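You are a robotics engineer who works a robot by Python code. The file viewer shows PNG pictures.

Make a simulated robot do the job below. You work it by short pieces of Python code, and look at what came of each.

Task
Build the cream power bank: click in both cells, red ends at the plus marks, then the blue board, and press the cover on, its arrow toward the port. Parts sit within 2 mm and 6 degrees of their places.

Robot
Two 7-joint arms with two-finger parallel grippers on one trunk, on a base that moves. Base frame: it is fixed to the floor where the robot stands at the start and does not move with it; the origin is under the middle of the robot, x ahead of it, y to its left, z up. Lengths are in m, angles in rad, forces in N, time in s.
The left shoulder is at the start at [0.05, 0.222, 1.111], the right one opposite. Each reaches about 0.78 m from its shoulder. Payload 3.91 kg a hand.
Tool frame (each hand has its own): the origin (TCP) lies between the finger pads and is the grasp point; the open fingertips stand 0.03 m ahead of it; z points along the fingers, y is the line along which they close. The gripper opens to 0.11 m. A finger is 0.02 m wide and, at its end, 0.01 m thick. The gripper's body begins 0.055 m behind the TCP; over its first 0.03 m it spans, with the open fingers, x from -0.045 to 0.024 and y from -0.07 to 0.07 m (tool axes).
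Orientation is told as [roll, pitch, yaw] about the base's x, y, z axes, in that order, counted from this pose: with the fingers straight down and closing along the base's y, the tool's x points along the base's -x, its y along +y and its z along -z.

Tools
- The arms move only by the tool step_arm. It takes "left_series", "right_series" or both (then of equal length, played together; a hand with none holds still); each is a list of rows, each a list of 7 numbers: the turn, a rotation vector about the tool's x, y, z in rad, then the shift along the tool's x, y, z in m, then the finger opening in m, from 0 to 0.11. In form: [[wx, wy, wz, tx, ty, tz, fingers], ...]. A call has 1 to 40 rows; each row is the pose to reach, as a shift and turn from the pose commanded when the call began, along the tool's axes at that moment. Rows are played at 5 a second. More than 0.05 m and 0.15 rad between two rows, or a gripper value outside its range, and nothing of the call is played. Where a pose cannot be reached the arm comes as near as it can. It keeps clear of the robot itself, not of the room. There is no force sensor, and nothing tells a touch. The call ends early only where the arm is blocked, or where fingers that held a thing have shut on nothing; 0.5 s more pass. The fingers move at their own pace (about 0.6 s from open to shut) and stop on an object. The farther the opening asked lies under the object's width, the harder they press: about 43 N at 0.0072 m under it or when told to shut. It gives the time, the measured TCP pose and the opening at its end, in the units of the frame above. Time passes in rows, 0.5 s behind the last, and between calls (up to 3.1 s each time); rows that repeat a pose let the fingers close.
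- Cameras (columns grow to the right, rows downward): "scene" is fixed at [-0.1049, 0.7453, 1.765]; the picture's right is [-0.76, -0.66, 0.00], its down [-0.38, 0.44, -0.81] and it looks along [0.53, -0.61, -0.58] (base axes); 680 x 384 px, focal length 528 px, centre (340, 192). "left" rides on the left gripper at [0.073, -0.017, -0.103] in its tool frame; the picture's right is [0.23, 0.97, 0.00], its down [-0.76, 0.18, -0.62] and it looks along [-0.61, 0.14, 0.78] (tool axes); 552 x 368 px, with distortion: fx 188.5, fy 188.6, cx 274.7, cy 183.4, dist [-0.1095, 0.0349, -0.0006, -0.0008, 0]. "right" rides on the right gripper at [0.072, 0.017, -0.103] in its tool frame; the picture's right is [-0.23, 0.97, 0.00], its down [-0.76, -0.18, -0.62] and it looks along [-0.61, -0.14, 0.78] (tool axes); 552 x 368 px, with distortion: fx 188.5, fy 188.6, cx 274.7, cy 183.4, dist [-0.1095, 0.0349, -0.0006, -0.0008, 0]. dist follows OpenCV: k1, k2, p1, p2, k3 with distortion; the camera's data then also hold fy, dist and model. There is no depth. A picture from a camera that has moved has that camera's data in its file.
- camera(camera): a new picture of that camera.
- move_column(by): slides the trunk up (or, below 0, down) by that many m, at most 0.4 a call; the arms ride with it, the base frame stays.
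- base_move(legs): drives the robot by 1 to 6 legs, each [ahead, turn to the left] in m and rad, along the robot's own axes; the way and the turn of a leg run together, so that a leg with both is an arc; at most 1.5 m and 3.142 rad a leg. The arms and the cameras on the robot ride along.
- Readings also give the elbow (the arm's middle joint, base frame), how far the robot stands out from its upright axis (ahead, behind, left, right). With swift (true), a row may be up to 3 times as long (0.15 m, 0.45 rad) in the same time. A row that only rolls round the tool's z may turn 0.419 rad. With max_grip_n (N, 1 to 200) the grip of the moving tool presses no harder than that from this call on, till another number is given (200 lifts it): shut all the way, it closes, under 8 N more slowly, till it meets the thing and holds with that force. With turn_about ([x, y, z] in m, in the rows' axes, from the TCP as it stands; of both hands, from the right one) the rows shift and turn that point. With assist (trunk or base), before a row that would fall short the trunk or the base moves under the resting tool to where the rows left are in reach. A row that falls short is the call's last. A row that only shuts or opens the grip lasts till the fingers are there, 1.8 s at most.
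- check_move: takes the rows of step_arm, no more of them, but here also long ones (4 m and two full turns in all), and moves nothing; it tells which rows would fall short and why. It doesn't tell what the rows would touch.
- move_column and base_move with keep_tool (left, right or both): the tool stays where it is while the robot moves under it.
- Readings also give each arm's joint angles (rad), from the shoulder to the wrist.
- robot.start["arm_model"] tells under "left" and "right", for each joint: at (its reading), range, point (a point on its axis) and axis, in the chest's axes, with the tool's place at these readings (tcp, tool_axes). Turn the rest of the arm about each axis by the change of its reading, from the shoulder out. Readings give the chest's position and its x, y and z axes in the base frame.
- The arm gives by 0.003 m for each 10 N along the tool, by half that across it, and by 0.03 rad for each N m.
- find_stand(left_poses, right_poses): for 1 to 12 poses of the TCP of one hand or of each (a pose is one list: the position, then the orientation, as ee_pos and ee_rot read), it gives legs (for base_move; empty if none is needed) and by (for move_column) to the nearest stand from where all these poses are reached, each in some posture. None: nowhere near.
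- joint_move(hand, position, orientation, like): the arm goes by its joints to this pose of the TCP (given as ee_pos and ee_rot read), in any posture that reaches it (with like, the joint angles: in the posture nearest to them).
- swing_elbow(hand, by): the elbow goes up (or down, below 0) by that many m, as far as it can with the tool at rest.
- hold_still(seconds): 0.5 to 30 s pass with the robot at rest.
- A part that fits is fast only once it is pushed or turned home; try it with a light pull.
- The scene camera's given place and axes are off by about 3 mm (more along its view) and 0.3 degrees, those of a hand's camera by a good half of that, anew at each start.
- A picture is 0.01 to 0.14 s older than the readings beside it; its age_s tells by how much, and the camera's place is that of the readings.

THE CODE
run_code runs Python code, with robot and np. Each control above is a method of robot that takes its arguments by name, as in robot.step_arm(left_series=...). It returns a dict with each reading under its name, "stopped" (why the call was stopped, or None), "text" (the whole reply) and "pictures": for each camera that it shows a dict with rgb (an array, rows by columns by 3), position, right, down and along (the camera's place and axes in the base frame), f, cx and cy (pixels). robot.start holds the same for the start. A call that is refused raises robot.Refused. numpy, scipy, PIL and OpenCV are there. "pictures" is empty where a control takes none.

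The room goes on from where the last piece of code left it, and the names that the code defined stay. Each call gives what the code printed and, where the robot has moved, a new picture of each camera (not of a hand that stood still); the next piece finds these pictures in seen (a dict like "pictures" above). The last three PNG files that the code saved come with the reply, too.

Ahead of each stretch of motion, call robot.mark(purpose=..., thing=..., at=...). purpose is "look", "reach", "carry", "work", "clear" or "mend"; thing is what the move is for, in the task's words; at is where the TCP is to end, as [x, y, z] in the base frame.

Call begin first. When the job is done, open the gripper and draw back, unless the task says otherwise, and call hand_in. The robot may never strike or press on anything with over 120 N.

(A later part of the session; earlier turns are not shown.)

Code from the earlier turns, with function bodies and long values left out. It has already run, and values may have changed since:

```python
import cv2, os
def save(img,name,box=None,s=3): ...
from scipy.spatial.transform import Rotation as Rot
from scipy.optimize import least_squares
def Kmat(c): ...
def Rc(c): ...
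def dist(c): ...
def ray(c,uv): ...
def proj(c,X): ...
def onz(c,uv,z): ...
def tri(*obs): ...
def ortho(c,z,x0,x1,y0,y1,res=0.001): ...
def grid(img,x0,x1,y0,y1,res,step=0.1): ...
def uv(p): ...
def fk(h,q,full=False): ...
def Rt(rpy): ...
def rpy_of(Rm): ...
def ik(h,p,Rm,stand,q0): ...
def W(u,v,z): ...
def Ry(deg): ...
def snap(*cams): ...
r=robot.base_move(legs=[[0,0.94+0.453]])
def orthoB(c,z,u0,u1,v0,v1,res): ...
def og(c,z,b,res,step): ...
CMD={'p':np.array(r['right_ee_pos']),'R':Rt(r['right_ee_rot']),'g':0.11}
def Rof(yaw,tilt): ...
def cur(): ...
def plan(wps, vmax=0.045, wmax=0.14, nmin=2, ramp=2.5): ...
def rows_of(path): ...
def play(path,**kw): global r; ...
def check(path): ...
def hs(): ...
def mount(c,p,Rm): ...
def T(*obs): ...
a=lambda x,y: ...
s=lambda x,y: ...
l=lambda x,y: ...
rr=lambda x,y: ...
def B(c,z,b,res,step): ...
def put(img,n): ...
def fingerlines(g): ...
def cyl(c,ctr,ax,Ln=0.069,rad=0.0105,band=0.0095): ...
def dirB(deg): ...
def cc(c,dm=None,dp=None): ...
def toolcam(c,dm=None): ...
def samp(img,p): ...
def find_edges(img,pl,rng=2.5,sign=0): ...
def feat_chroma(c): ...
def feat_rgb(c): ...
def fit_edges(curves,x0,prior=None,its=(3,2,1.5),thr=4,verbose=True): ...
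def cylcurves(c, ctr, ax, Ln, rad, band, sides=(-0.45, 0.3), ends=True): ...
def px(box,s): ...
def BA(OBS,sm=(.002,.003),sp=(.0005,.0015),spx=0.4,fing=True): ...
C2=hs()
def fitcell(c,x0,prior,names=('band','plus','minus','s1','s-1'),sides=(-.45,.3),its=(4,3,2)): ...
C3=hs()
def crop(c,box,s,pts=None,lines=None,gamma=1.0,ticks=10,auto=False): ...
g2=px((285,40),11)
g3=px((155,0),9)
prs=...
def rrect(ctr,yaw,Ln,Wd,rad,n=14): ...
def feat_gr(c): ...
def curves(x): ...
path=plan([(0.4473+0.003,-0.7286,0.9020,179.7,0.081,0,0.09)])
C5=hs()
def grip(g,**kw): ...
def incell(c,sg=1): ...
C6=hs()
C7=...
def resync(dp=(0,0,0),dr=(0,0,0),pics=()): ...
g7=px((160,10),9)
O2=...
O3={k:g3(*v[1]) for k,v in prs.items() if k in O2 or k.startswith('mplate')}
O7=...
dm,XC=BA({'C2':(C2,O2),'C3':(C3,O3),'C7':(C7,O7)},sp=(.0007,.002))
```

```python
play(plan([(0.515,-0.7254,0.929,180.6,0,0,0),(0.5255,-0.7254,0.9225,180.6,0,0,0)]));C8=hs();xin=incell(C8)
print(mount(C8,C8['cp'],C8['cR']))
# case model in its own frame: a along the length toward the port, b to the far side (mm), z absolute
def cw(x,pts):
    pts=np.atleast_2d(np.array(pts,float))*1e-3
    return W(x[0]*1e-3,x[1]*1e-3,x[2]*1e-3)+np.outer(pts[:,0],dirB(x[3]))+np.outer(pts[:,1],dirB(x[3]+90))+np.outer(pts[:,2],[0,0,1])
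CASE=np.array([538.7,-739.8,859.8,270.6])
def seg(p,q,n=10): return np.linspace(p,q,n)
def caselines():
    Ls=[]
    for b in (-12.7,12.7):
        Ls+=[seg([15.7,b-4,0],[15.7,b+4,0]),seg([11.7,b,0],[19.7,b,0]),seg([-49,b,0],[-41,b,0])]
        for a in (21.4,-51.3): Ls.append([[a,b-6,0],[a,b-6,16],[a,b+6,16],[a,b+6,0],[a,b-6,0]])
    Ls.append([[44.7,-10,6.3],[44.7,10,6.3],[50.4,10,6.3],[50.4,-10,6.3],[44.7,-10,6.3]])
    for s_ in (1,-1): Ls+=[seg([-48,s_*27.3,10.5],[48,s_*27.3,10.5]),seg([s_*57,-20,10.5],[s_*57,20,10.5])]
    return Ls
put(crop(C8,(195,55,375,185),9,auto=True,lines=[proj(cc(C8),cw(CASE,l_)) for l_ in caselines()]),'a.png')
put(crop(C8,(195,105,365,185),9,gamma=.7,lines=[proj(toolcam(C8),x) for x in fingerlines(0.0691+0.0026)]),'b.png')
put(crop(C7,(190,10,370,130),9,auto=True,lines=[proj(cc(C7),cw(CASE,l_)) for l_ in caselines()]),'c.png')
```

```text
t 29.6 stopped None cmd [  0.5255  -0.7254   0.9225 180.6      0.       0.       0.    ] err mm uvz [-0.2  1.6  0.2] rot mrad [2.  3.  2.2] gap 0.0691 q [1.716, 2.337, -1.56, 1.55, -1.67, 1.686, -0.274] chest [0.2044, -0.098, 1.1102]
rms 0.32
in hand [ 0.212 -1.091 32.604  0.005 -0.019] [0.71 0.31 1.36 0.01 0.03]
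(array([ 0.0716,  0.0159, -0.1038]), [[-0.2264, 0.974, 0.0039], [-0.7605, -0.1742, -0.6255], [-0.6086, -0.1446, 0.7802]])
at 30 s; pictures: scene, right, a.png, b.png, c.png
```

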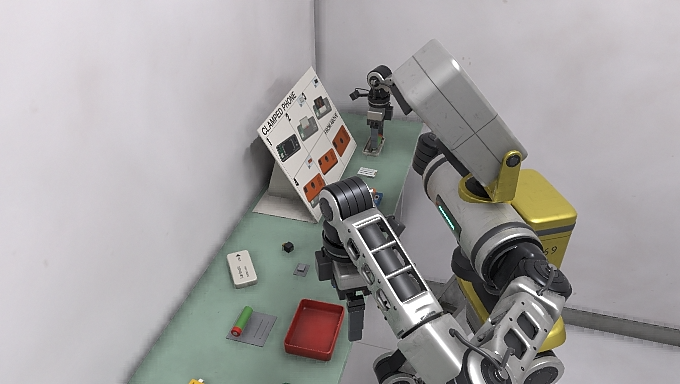

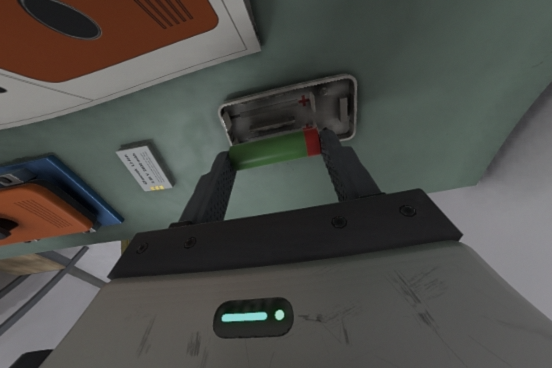

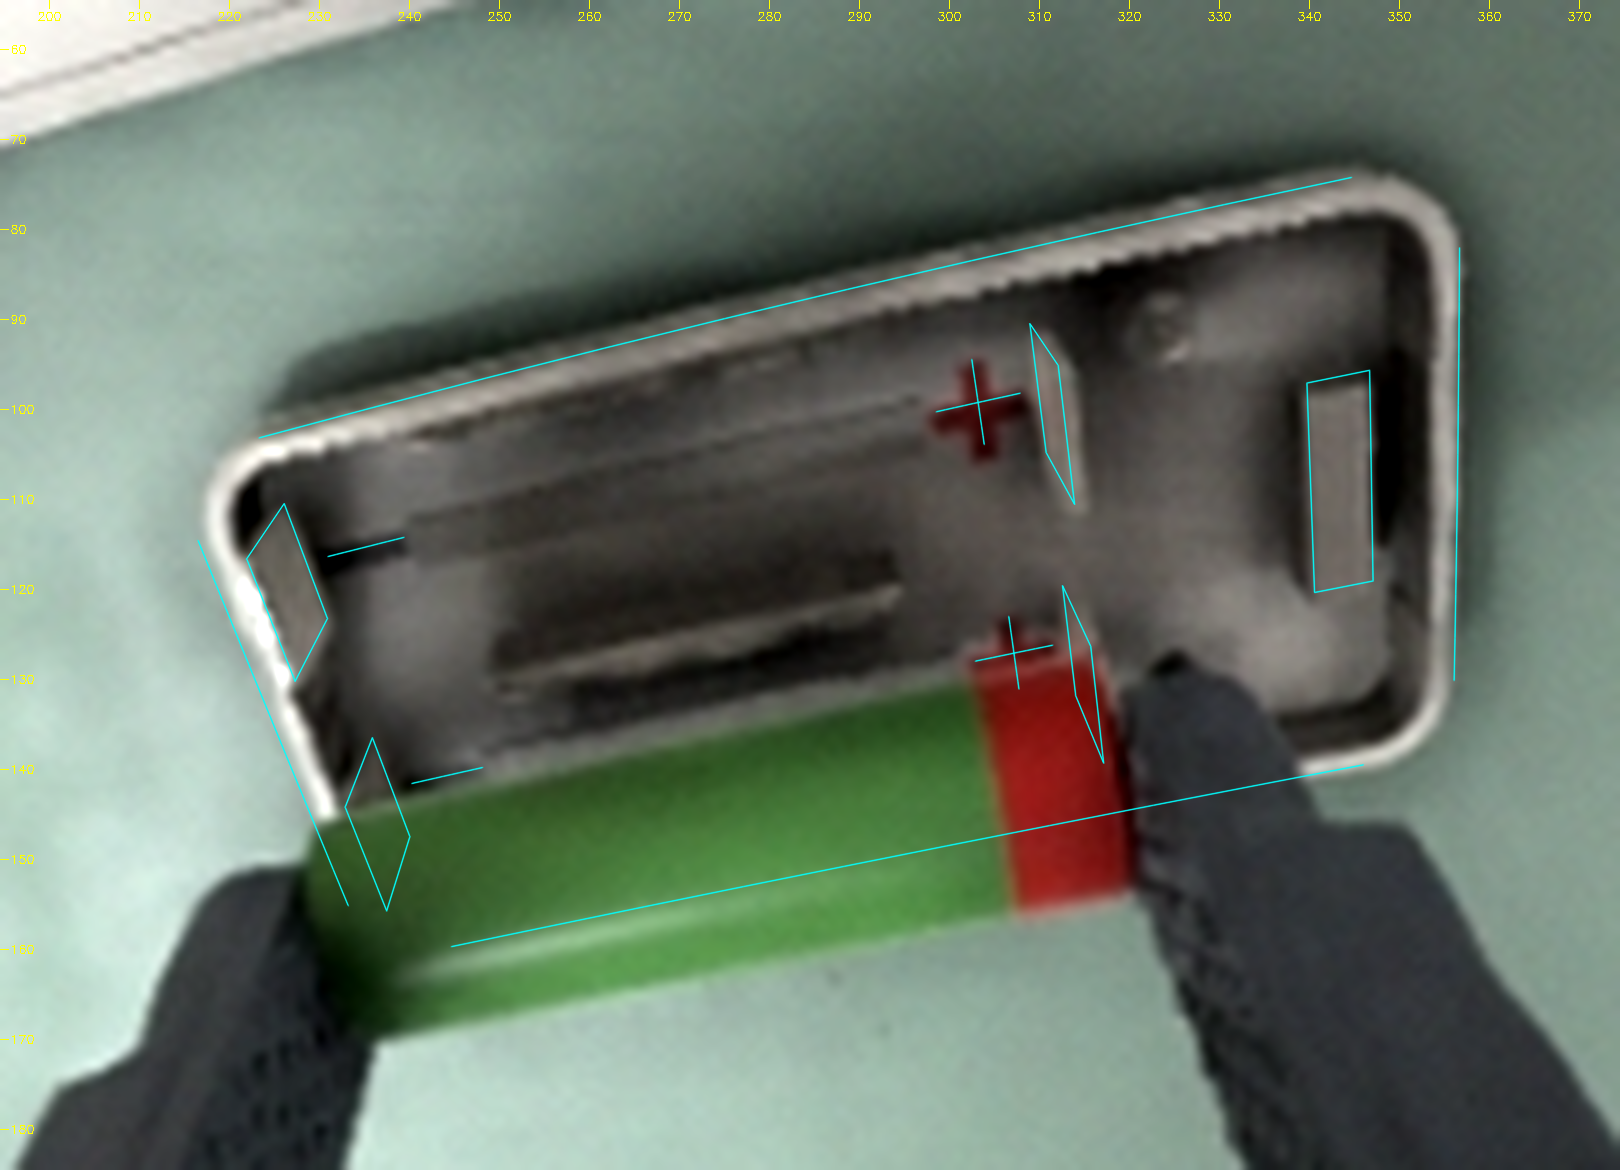

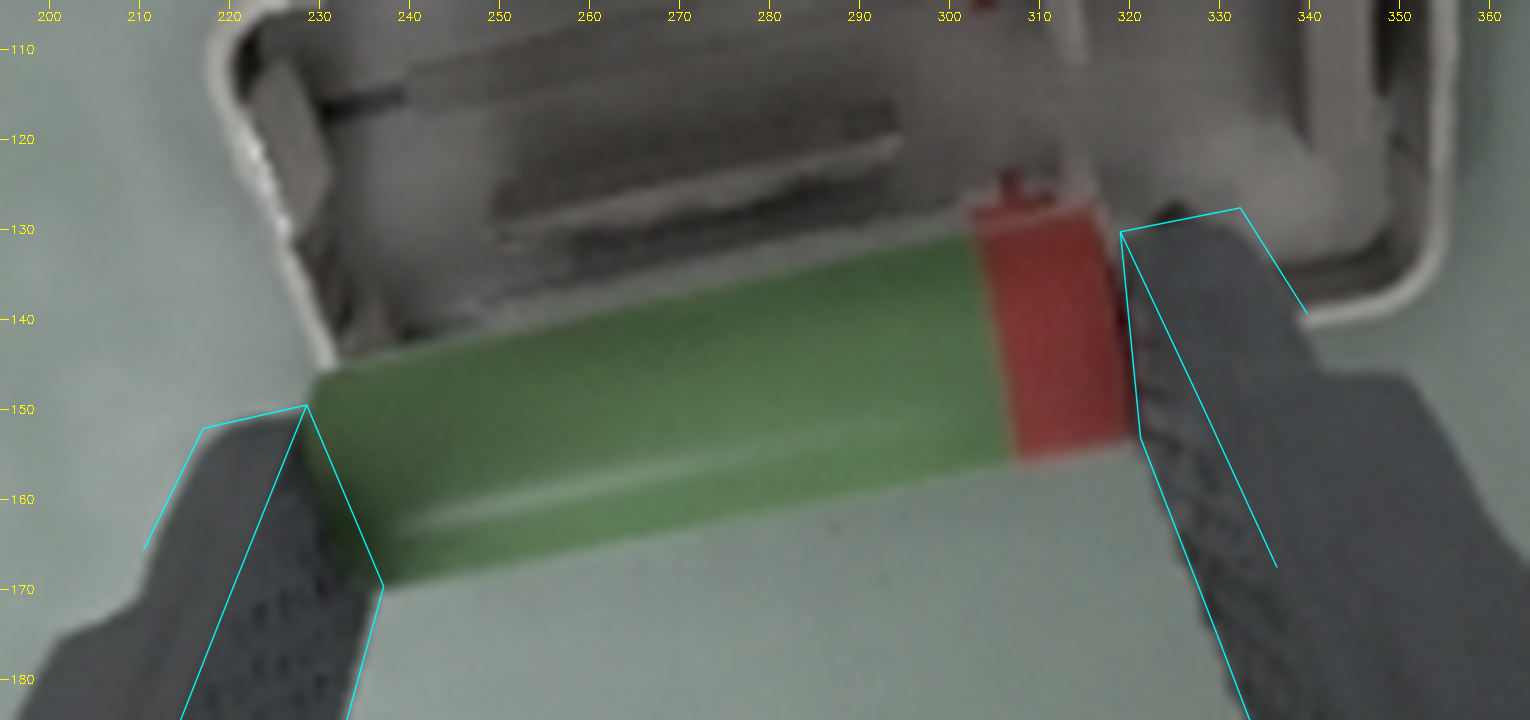

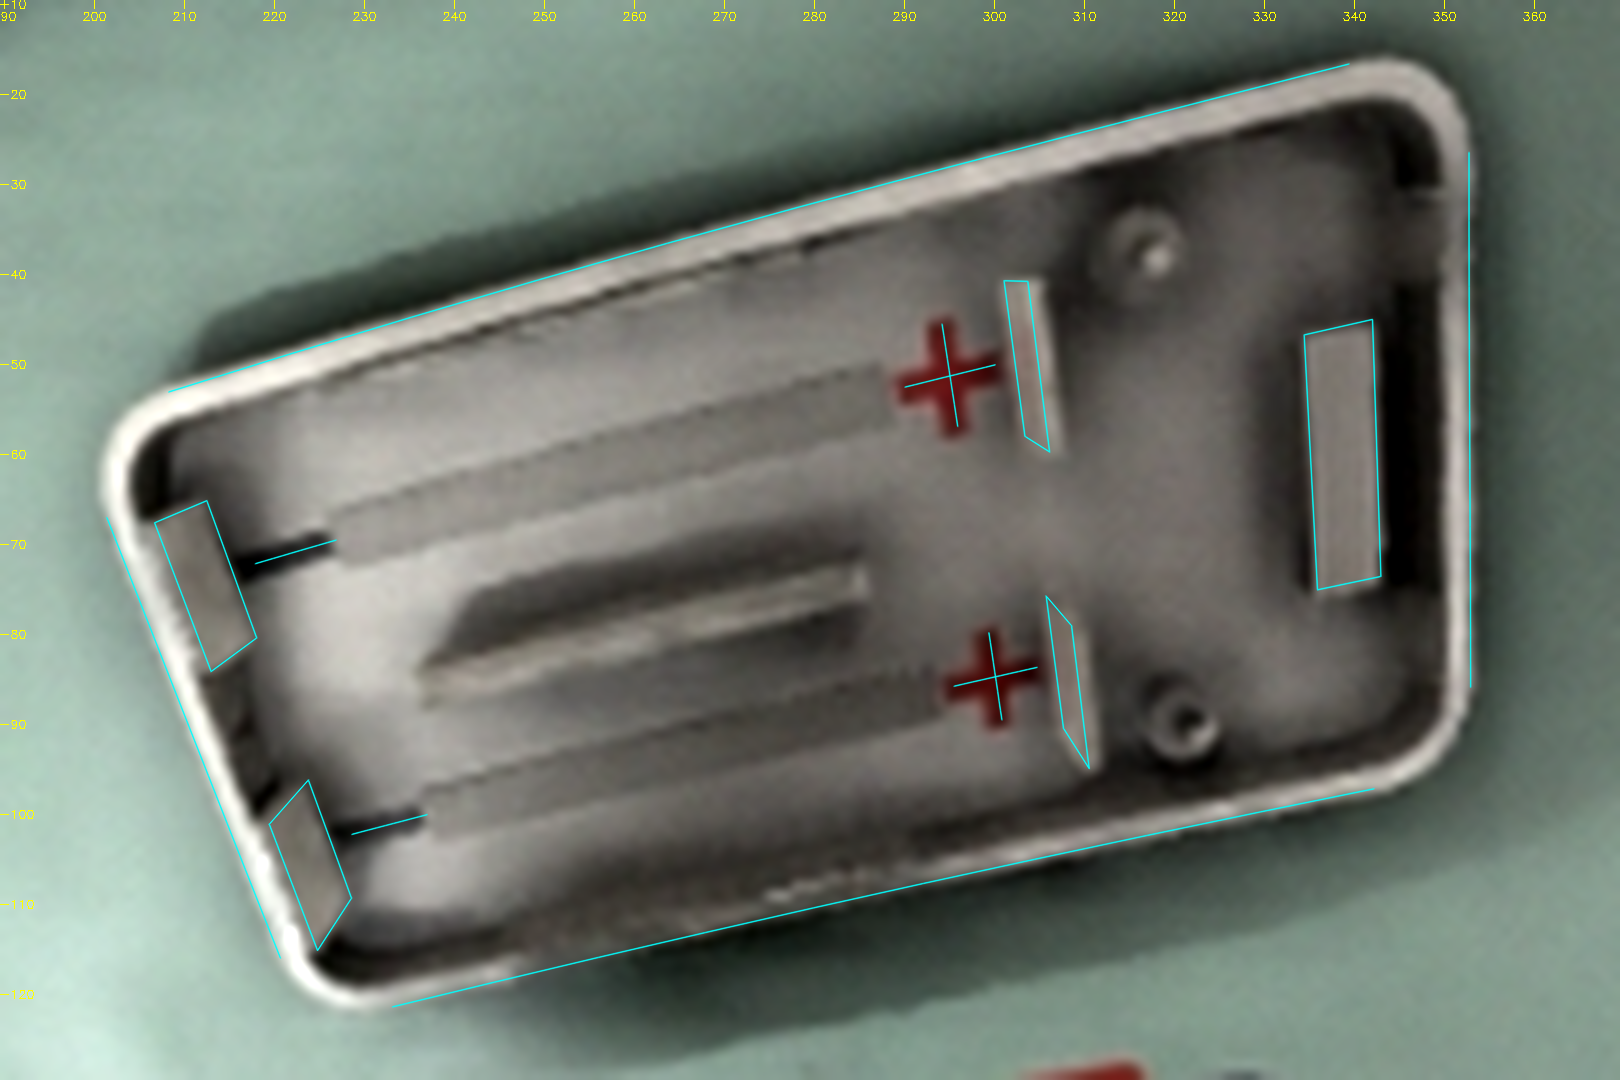

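```python
CASE[0]-=0.8
play(plan([(0.5249,-0.7256,0.918),(0.5249,-0.7256,0.906)],vmax=0.008));C9=hs();xin=incell(C9)
print(mount(C9,C9['cp'],C9['cR']))
put(crop(C9,(195,60,375,185),9,auto=True,lines=[proj(cc(C9),cw(CASE,l_)) for l_ in caselines()]),'a.png')
put(crop(C9,(195,60,375,185),9,auto=True,gamma=.7),'b.png')
```

```text
t 30.7 stopped None cmd [  0.5249  -0.7256   0.906  180.6      0.       0.       0.    ] err mm uvz [0.3 0.1 5. ] rot mrad [2.  1.  0.2] gap 0.0691 q [1.726, 2.342, -1.604, 1.546, -1.679, 1.649, -0.278] chest [0.2043, -0.0989, 1.111]
rms 0.39
in hand [-0.447 -1.025 33.654  0.005 -0.011] [0.56 0.27 1.07 0.02 0.03]
(array([ 0.0722,  0.0183, -0.1068]), [[-0.2258, 0.9741, 0.003], [-0.7621, -0.1747, -0.6234], [-0.6068, -0.1431, 0.7819]])
at 31 s; pictures: scene, right, a.png, b.png
```

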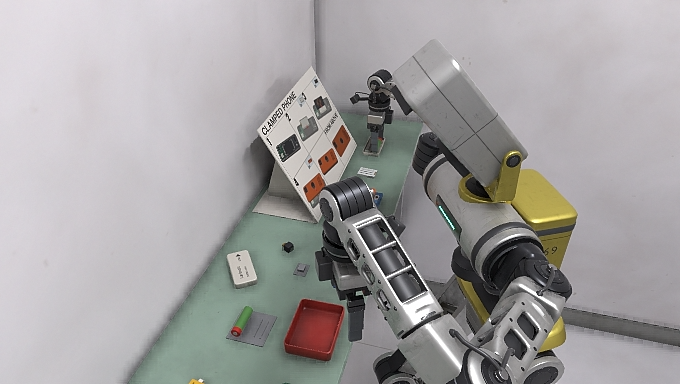

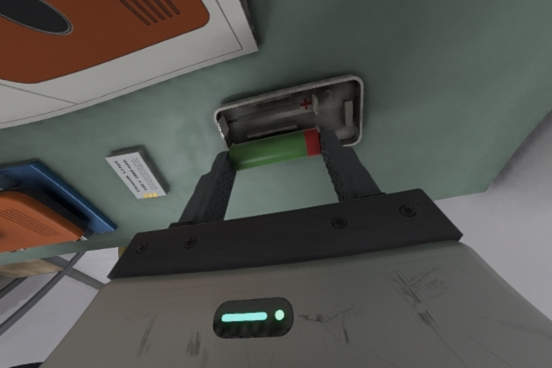

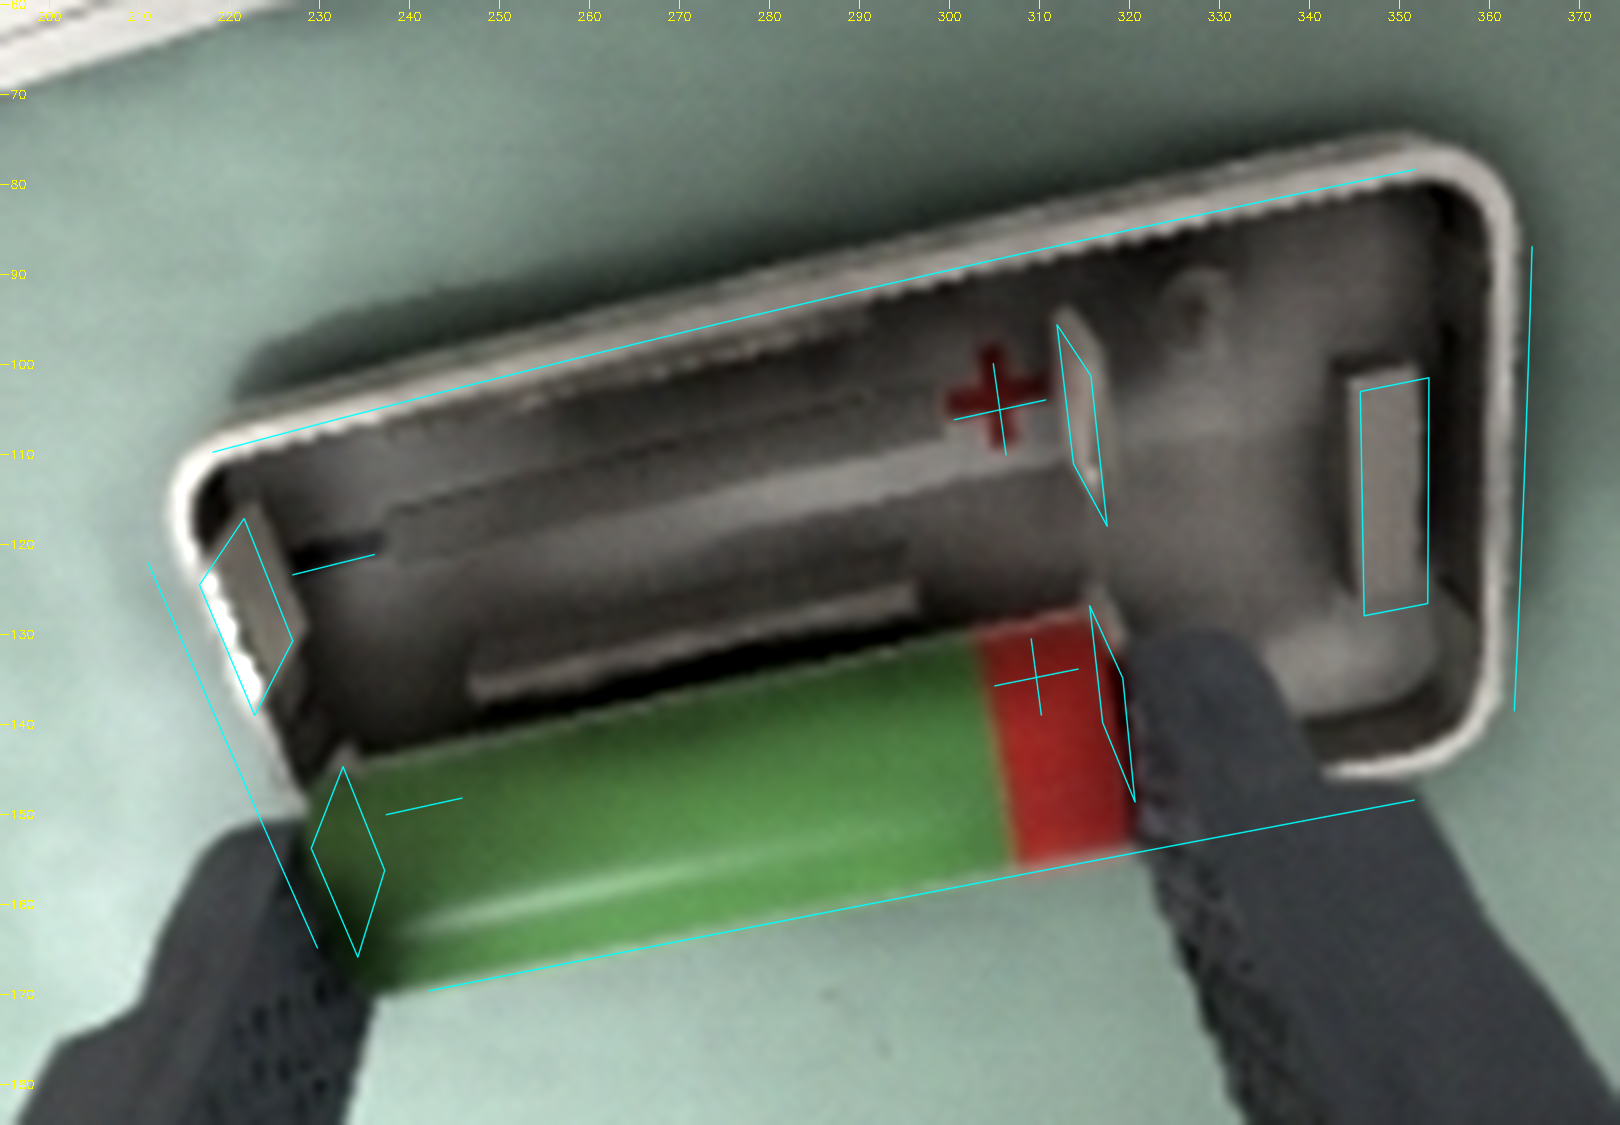

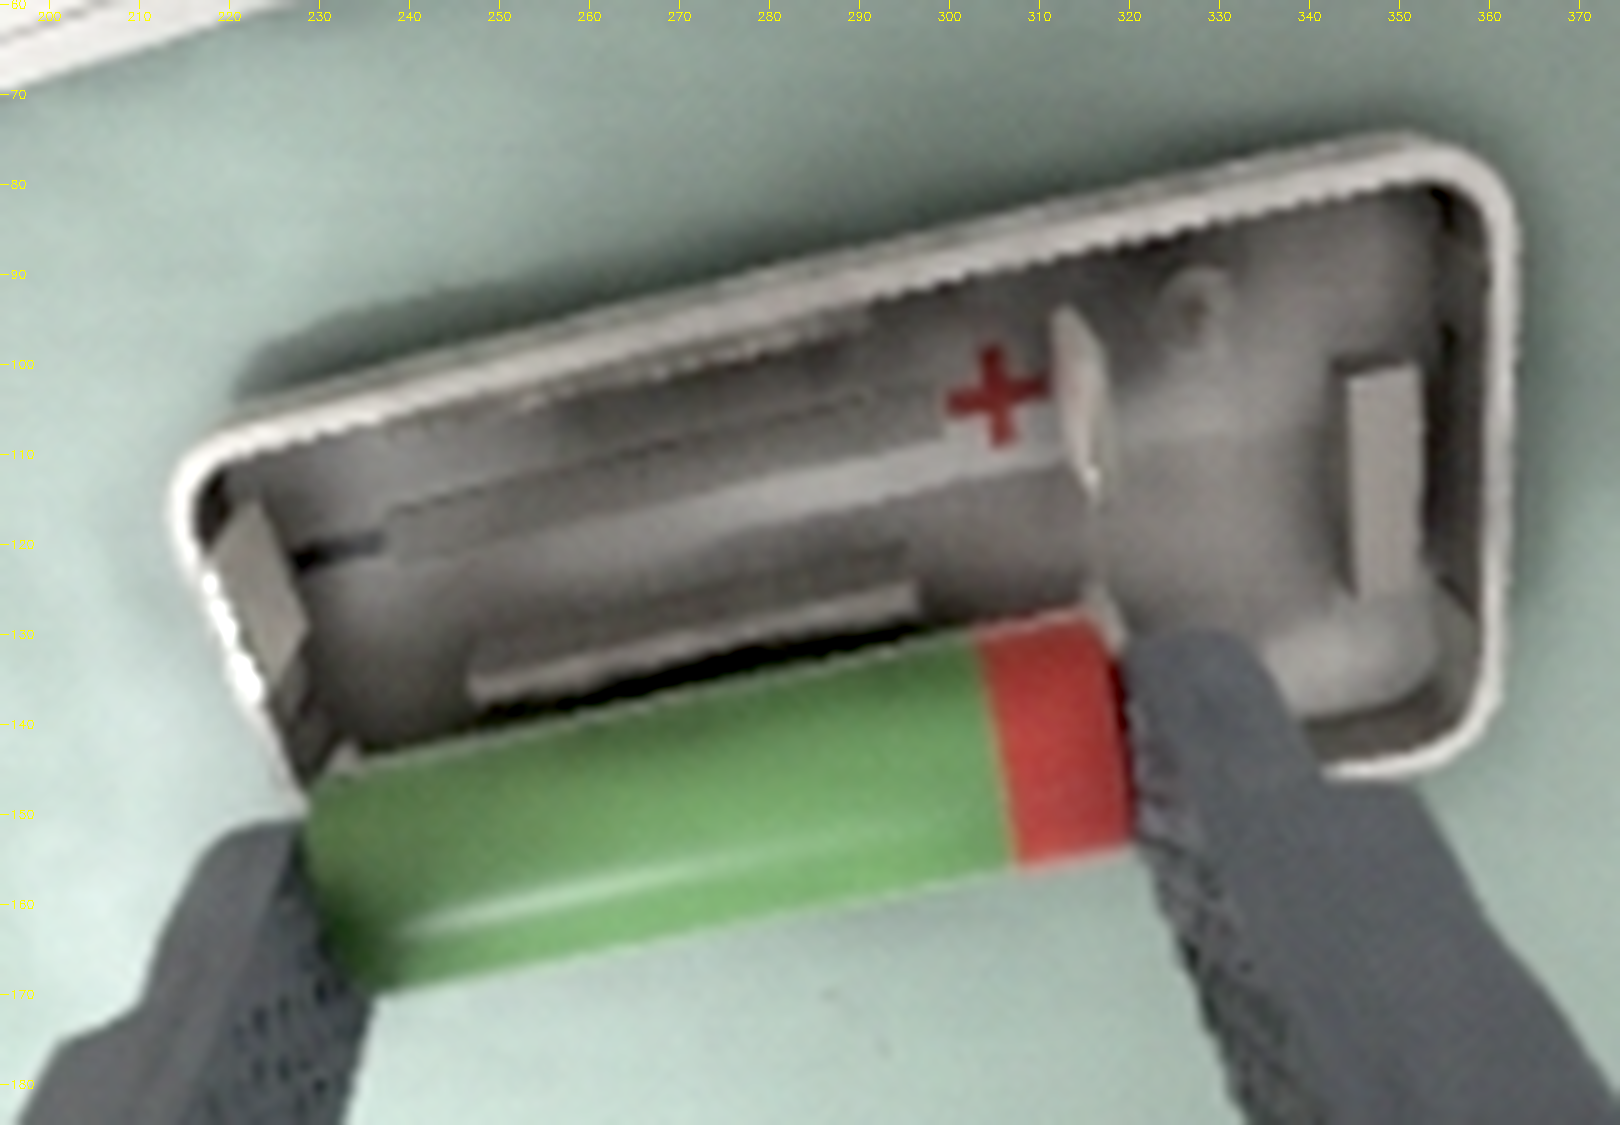

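```python
def tocase(X,x=None):
    x=CASE0 if x is None else x
    d=X-W(*x[:3]*1e-3);return np.array([d@dirB(x[3]),d@dirB(x[3]+90),d[2]])*1e3
CASE0=np.array([538.7,-739.8,859.8,270.6])
CM={k:tocase(v) for k,v in XC.items()}
print({k:v.round(1).tolist() for k,v in CM.items()})
CM['mFbaseFar']=np.array([-51.3,18.8,0.4]);CM['mFbaseNear']=np.array([-51.3,6.6,0.4])
def fitcase(c,obs,x0=None,pz=None):
    x0=CASE if x0 is None else x0
    f=lambda x:np.r_[(proj(c,cw(x,[CM[k] for k in obs]))-np.array(list(obs.values()))).ravel(),[] if pz is None else [(x[2]-x0[2])/pz]]
    s_=least_squares(f,x0);print('case',s_.x.round(2),'rms',np.sqrt(np.mean(s_.fun**2)).round(2));return s_.x
g9=px((195,60),9);g8=px((195,55),9)
O9={k:g9(*v) for k,v in dict(plusF=(995,395),minusF_end=(385,543),ledge4=(1348,376),ledge3=(1418,362),ribS=(472,689),ribE=(918,595),mFbaseFar=(252,502),mFbaseNear=(307,630)).items()}
O8={k:g8(*v) for k,v in dict(plusF=(979,411),minusF_end=(406,546),ledge4=(1307,393),ledge3=(1370,380),ribS=(497,684),ribE=(900,593),mFbaseFar=(285,507),mFbaseNear=(333,627)).items()}
for c,o in ((C7,O7),(C8,O8),(C9,O9)):
    xc=fitcase(cc(c),o);print('  cell in case',tocase(c['cp']+c['cR']@np.array([0.0001,-0.0007,0.033]),xc).round(1),'tip',tocase(c['cp']+c['cR']@np.array([0,0,0.03]),xc).round(1))
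put(crop(C9,(195,60,375,185),9,auto=True,gamma=.7,lines=[proj(cc(C9),cw(xc,l_)) for l_ in caselines()]+cyl(cc(C9),cw(xc,[-15,-12.7,10.5])[0],dirB(xc[3]),0.07)),'a.png')
```

```text
{'ledge': [44.6, -10.2, 6.0], 'ledge2': [50.4, -10.7, 6.6], 'ledge3': [50.3, 10.0, 7.2], 'ledge4': [44.8, 9.9, 6.1], 'minusF_end': [-41.1, 12.7, 0.5], 'minusN_end': [-41.0, -12.6, 0.9], 'mplateBaseFar': [-51.3, -6.2, 0.7], 'mplateBaseNear': [-51.5, -18.4, 0.4], 'mplateTopFar': [-51.7, -6.2, 17.1], 'mplateTopNear': [-51.6, -18.6, 17.3], 'pegN': [32.1, -18.4, 12.1], 'plateFTopFar': [21.9, 18.9, 15.6], 'plateTopNear': [21.9, -18.6, 15.6], 'plusF': [15.7, 12.7, -0.4], 'plusN': [15.7, -12.6, -0.3], 'ribE': [5.3, -0.4, 10.5], 'ribS': [-35.0, -0.2, 9.8]}
case [ 538.55 -739.58  860.39  270.56] rms 0.15
  cell in case [-14.8 -48.4  37.6] tip [-14.1 -48.5  40.6]
case [ 537.85 -739.87  858.89  270.52] rms 0.34
  cell in case [-15.3 -12.1  30.6] tip [-14.6 -12.2  33.6]
case [ 538.01 -740.1   855.62  270.83] rms 0.37
  cell in case [-15.4 -12.8  17.4] tip [-14.7 -12.9  20.4]
at 31 s; pictures: a.png
```

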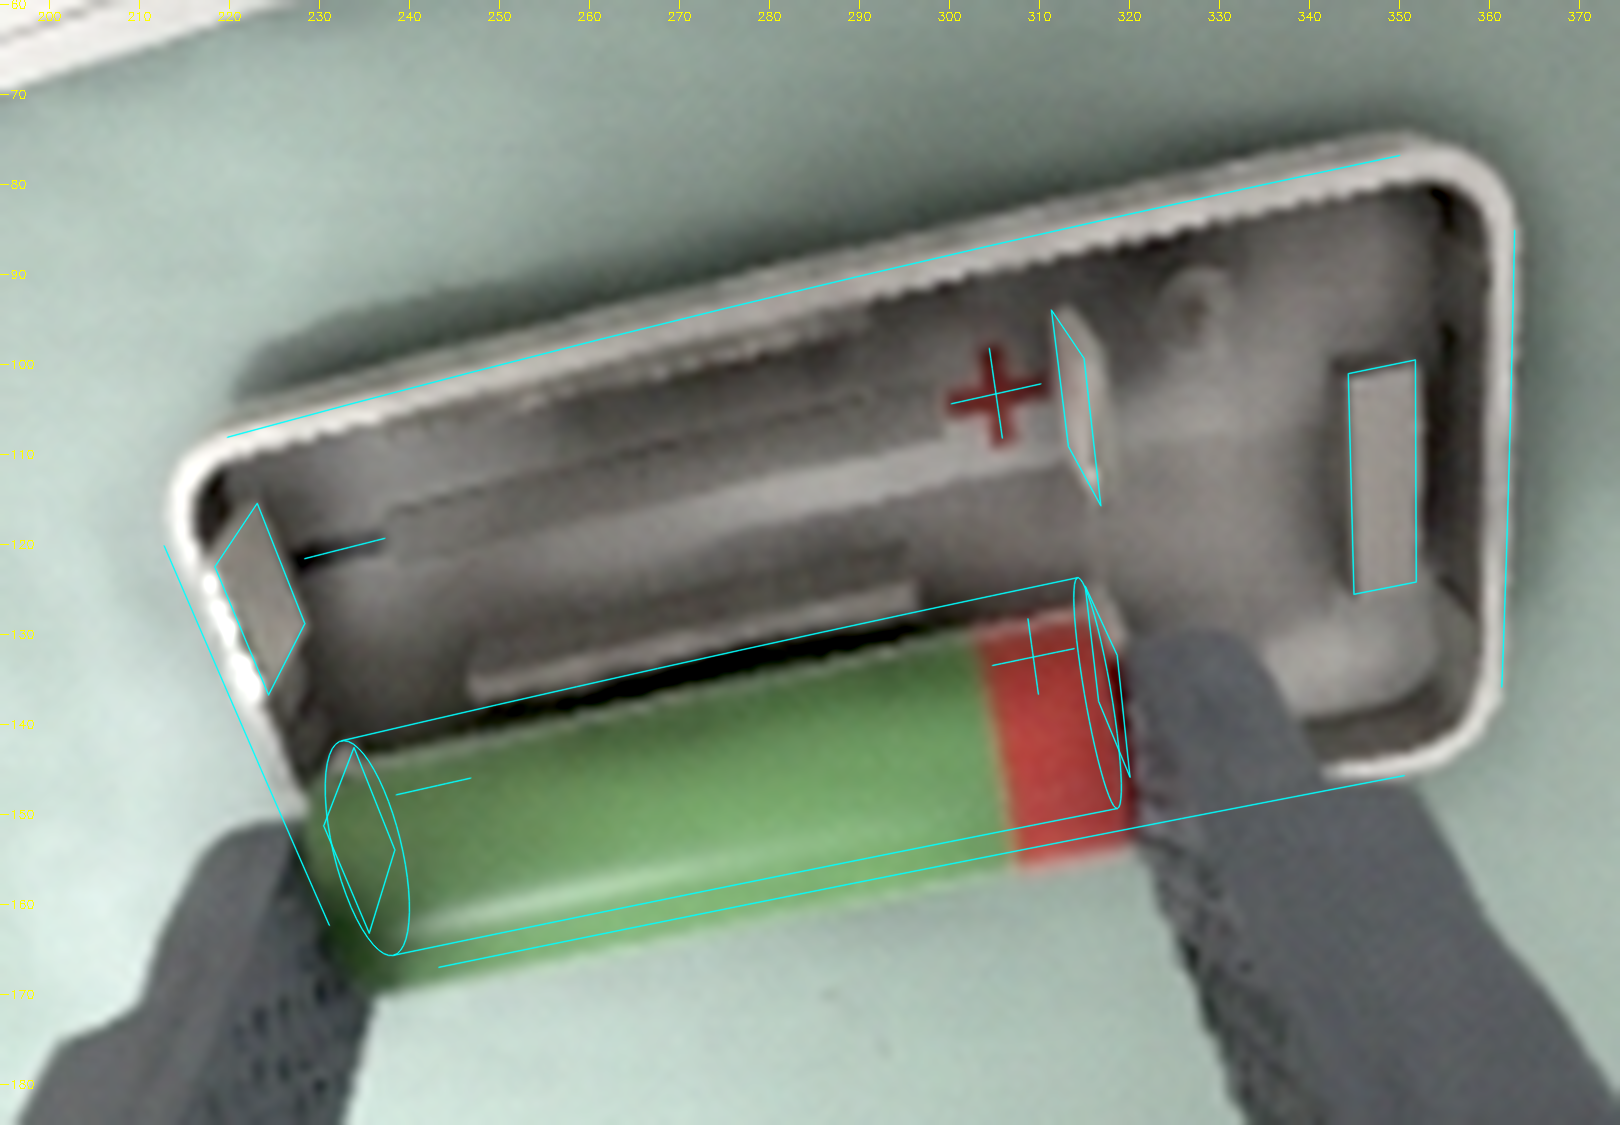

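```python
robot.mark(purpose='work',thing='cell',at=list(W(0.5249,-0.7257,0.903)))
play(plan([(0.5249,-0.7257,0.902)],vmax=0.004));C10=hs();xin=incell(C10)
print(mount(C10,C10['cp'],C10['cR']))
put(np.vstack([crop(c,(195,65,375,180),7,auto=True,gamma=.7) for c in (C9,C10)]),'a.png')
```

```text
t 31.6 stopped None cmd [  0.5249  -0.7257   0.902  180.6      0.       0.       0.    ] err mm uvz [-0.8 -0.3  7.1] rot mrad [ 1.  -1.   1.2] gap 0.0691 q [1.728, 2.342, -1.613, 1.543, -1.679, 1.639, -0.279] chest [0.2039, -0.0985, 1.1109]
rms 0.36
in hand [ 0.016 -1.031 32.984  0.006 -0.02 ] [0.61 0.26 1.12 0.02 0.03]
(array([ 0.0732,  0.0183, -0.1093]), [[-0.2268, 0.9739, 0.0021], [-0.7622, -0.1762, -0.6228], [-0.6062, -0.1428, 0.7824]])
at 32 s; pictures: scene, a.png
```

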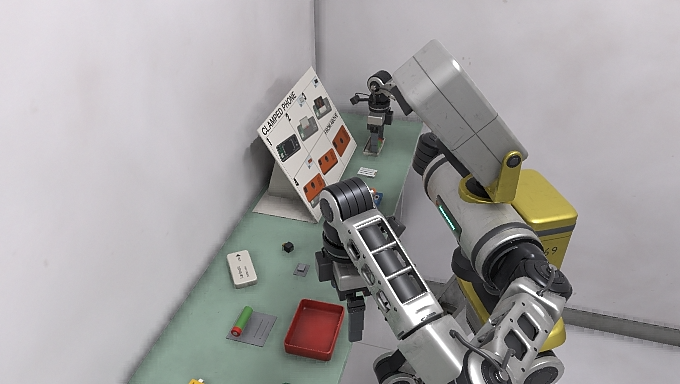

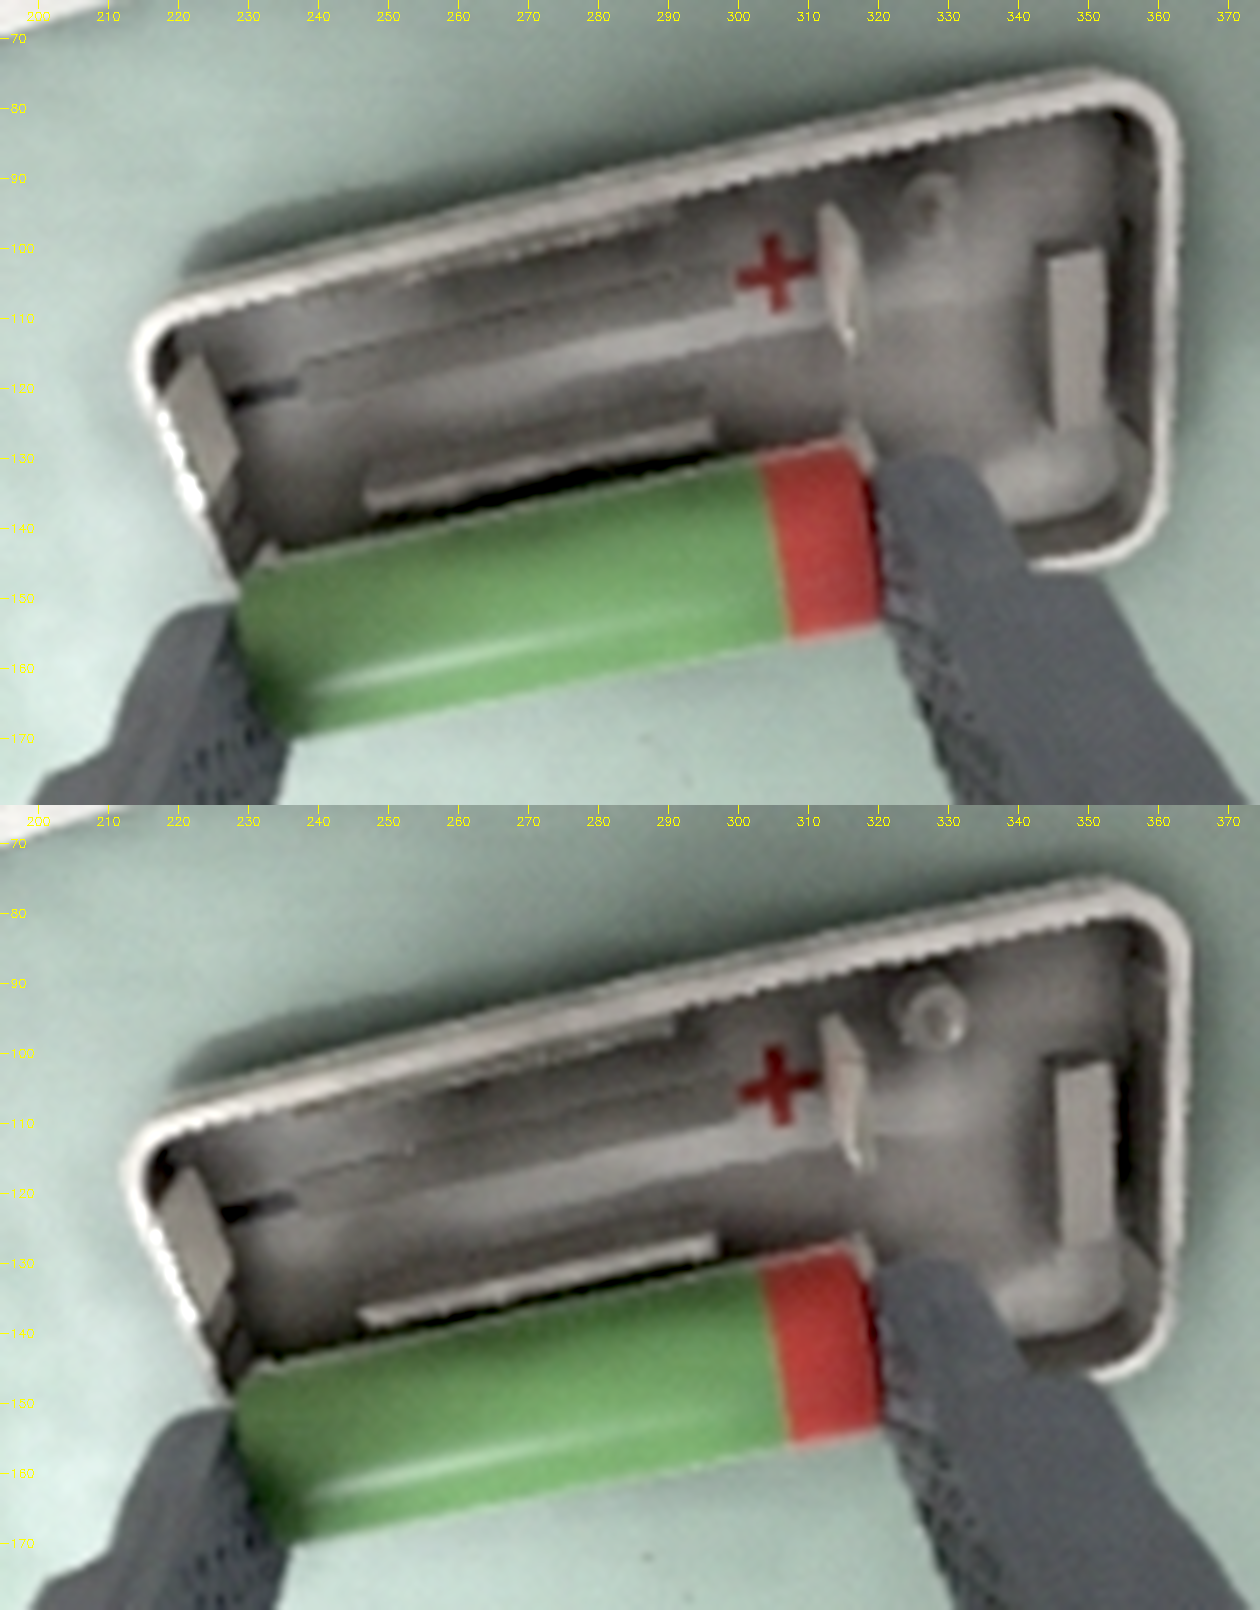

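```python
def track(c0,c1,pts,win=9,init=None):
    g=lambda c:cv2.resize(cv2.cvtColor(np.ascontiguousarray(c['rgb']),cv2.COLOR_RGB2GRAY).astype(np.float32),None,fx=6,fy=6,interpolation=cv2.INTER_CUBIC)
    hp=lambda x:(lambda y:y-cv2.GaussianBlur(y,(0,0),18))(np.log(np.maximum(x,0)+15))
    a_,b_=hp(g(c0)),hp(g(c1));out=[];sc=[]
    for i,p in enumerate(pts):
        x,y=[int(round((v+.5)*6-.5)) for v in p];q=p if init is None else init[i];X,Y=[int(round((v+.5)*6-.5)) for v in q];h=win*3;m=36
        res=cv2.matchTemplate(b_[Y-h-m:Y+h+m+1,X-h-m:X+h+m+1],a_[y-h:y+h+1,x-h:x+h+1],cv2.TM_CCOEFF_NORMED);_,s_,_,loc=cv2.minMaxLoc(res)
        out.append((p[0]+(X-x+loc[0]-m)/6,p[1]+(Y-y+loc[1]-m)/6));sc.append(s_)
    return np.array(out),np.array(sc)
x9=fitcase(cc(C9),O9)
ref={**O9}
for k,p in dict(cFM=g9(195,470),cFP=g9(1470,185),cNP=g9(1465,738),pltop=g9(1068,315)).items():
    ref[k]=p;CM[k]=tocase(onz(cc(C9),p,x9[2]*1e-3+(0.0105 if k[0]=='c' else 0.001)),x9)
def where(c,c0=C9,ref=ref,cell=(0.0001,-0.0007,0.033),thr=0.75):
    p,s_=track(c0,c,list(ref.values()));o={k:q for k,q,t in zip(ref,p,s_) if t>thr};xc=fitcase(cc(c),o)
    print(len(o),'cell in case',tocase(c['cp']+c['cR']@np.array(cell),xc).round(1),'tip',tocase(c['cp']+c['cR']@np.array([0,0,0.03]),xc).round(1));return xc
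C10b=hs();where(C10);where(C10b)
```

```text
case [ 538.01 -740.1   855.62  270.83] rms 0.37
case [ 537.99 -740.13  854.35  270.75] rms 0.41
12 cell in case [-15.3 -12.8  14.6] tip [-14.6 -12.9  17.6]
case [ 537.98 -740.13  854.35  270.74] rms 0.41
12 cell in case [-15.3 -12.8  14.7] tip [-14.6 -12.9  17.7]
at 32 s; pictures: none, as the robot has not moved
```

```python
play(plan([(0.5249,-0.7257,0.8975)],vmax=0.004));C11=hs();xin=incell(C11);where(C11)
put(np.vstack([crop(c,(195,65,375,180),7,auto=True,gamma=.7) for c in (C10,C11)]),'a.png')
```

```text
t 32.8 stopped None cmd [  0.5249  -0.7257   0.8975 180.6      0.       0.       0.    ] err mm uvz [-0.7 -0.4 11.3] rot mrad [ 2.1 -5.   1.2] gap 0.0691 q [1.728, 2.342, -1.616, 1.541, -1.679, 1.632, -0.281] chest [0.2034, -0.098, 1.1109]
rms 0.35
in hand [ 0.183 -1.07  32.589  0.006 -0.016] [0.74 0.29 1.3  0.02 0.04]
case [ 537.96 -740.13  849.96  270.77] rms 0.46
12 cell in case [-15.3 -12.8  14.5] tip [-14.6 -12.9  17.5]
at 33 s; pictures: scene, a.png
```

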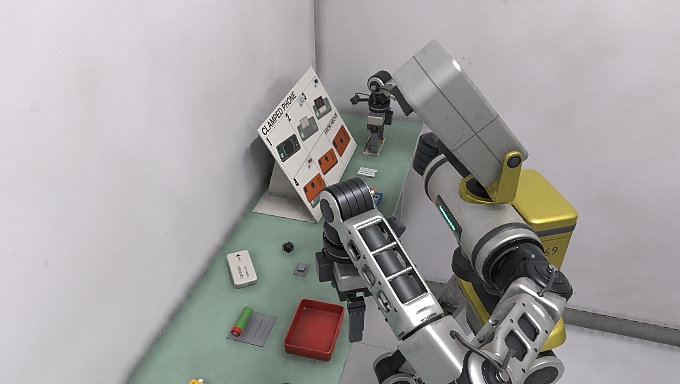

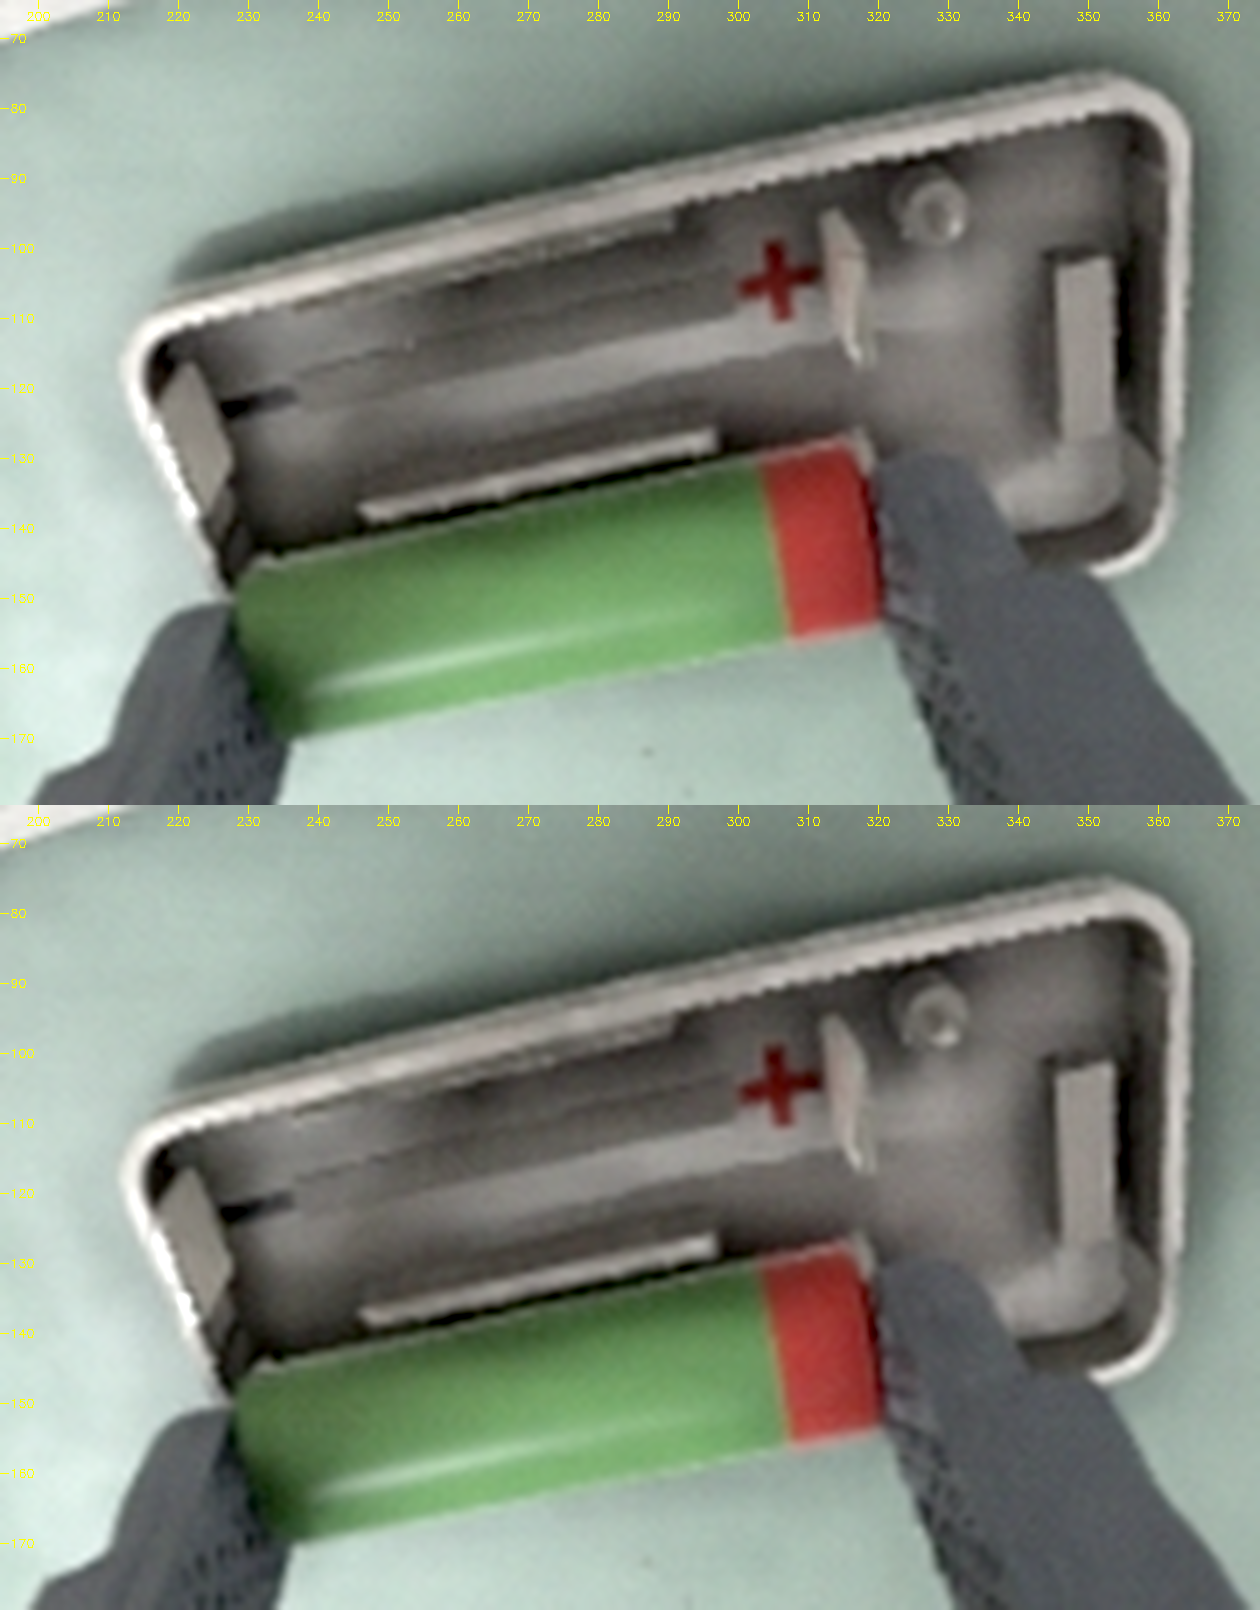

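```python
play(plan([(0.5249,-0.7257,0.9105)],vmax=0.01));C12=hs();xin=incell(C12);where(C12)
put(np.vstack([crop(c,(95,65,385,210),5,auto=True,gamma=.7) for c in (C11,C12)]),'a.png')
bp=[(108,155),(137,198),(165,193),(286.5,171),(257,51)]
print(track(C11,C12,bp)[0]-bp)
```

```text
t 33.9 stopped None cmd [  0.5249  -0.7257   0.9105 180.6      0.       0.       0.    ] err mm uvz [ 1.3 -0.2 -0.2] rot mrad [7.  3.1 2.2] gap 0.0691 q [1.714, 2.337, -1.599, 1.543, -1.669, 1.646, -0.276] chest [0.2049, -0.0982, 1.1111]
rms 0.38
in hand [-0.01  -1.087 32.927  0.003 -0.011] [0.59 0.26 1.09 0.01 0.03]
case [ 537.94 -740.1   862.8   270.75] rms 0.42
12 cell in case [-15.3 -12.7  14.7] tip [-14.6 -12.9  17.7]
[[ 3.66666667 -1.66666667]
 [ 2.83333333 -2.16666667]
 [ 2.16666667 -2.33333333]
 [ 0.16666667 -1.83333333]
 [ 1.5         1.        ]]
at 34 s; pictures: scene, right, a.png
```

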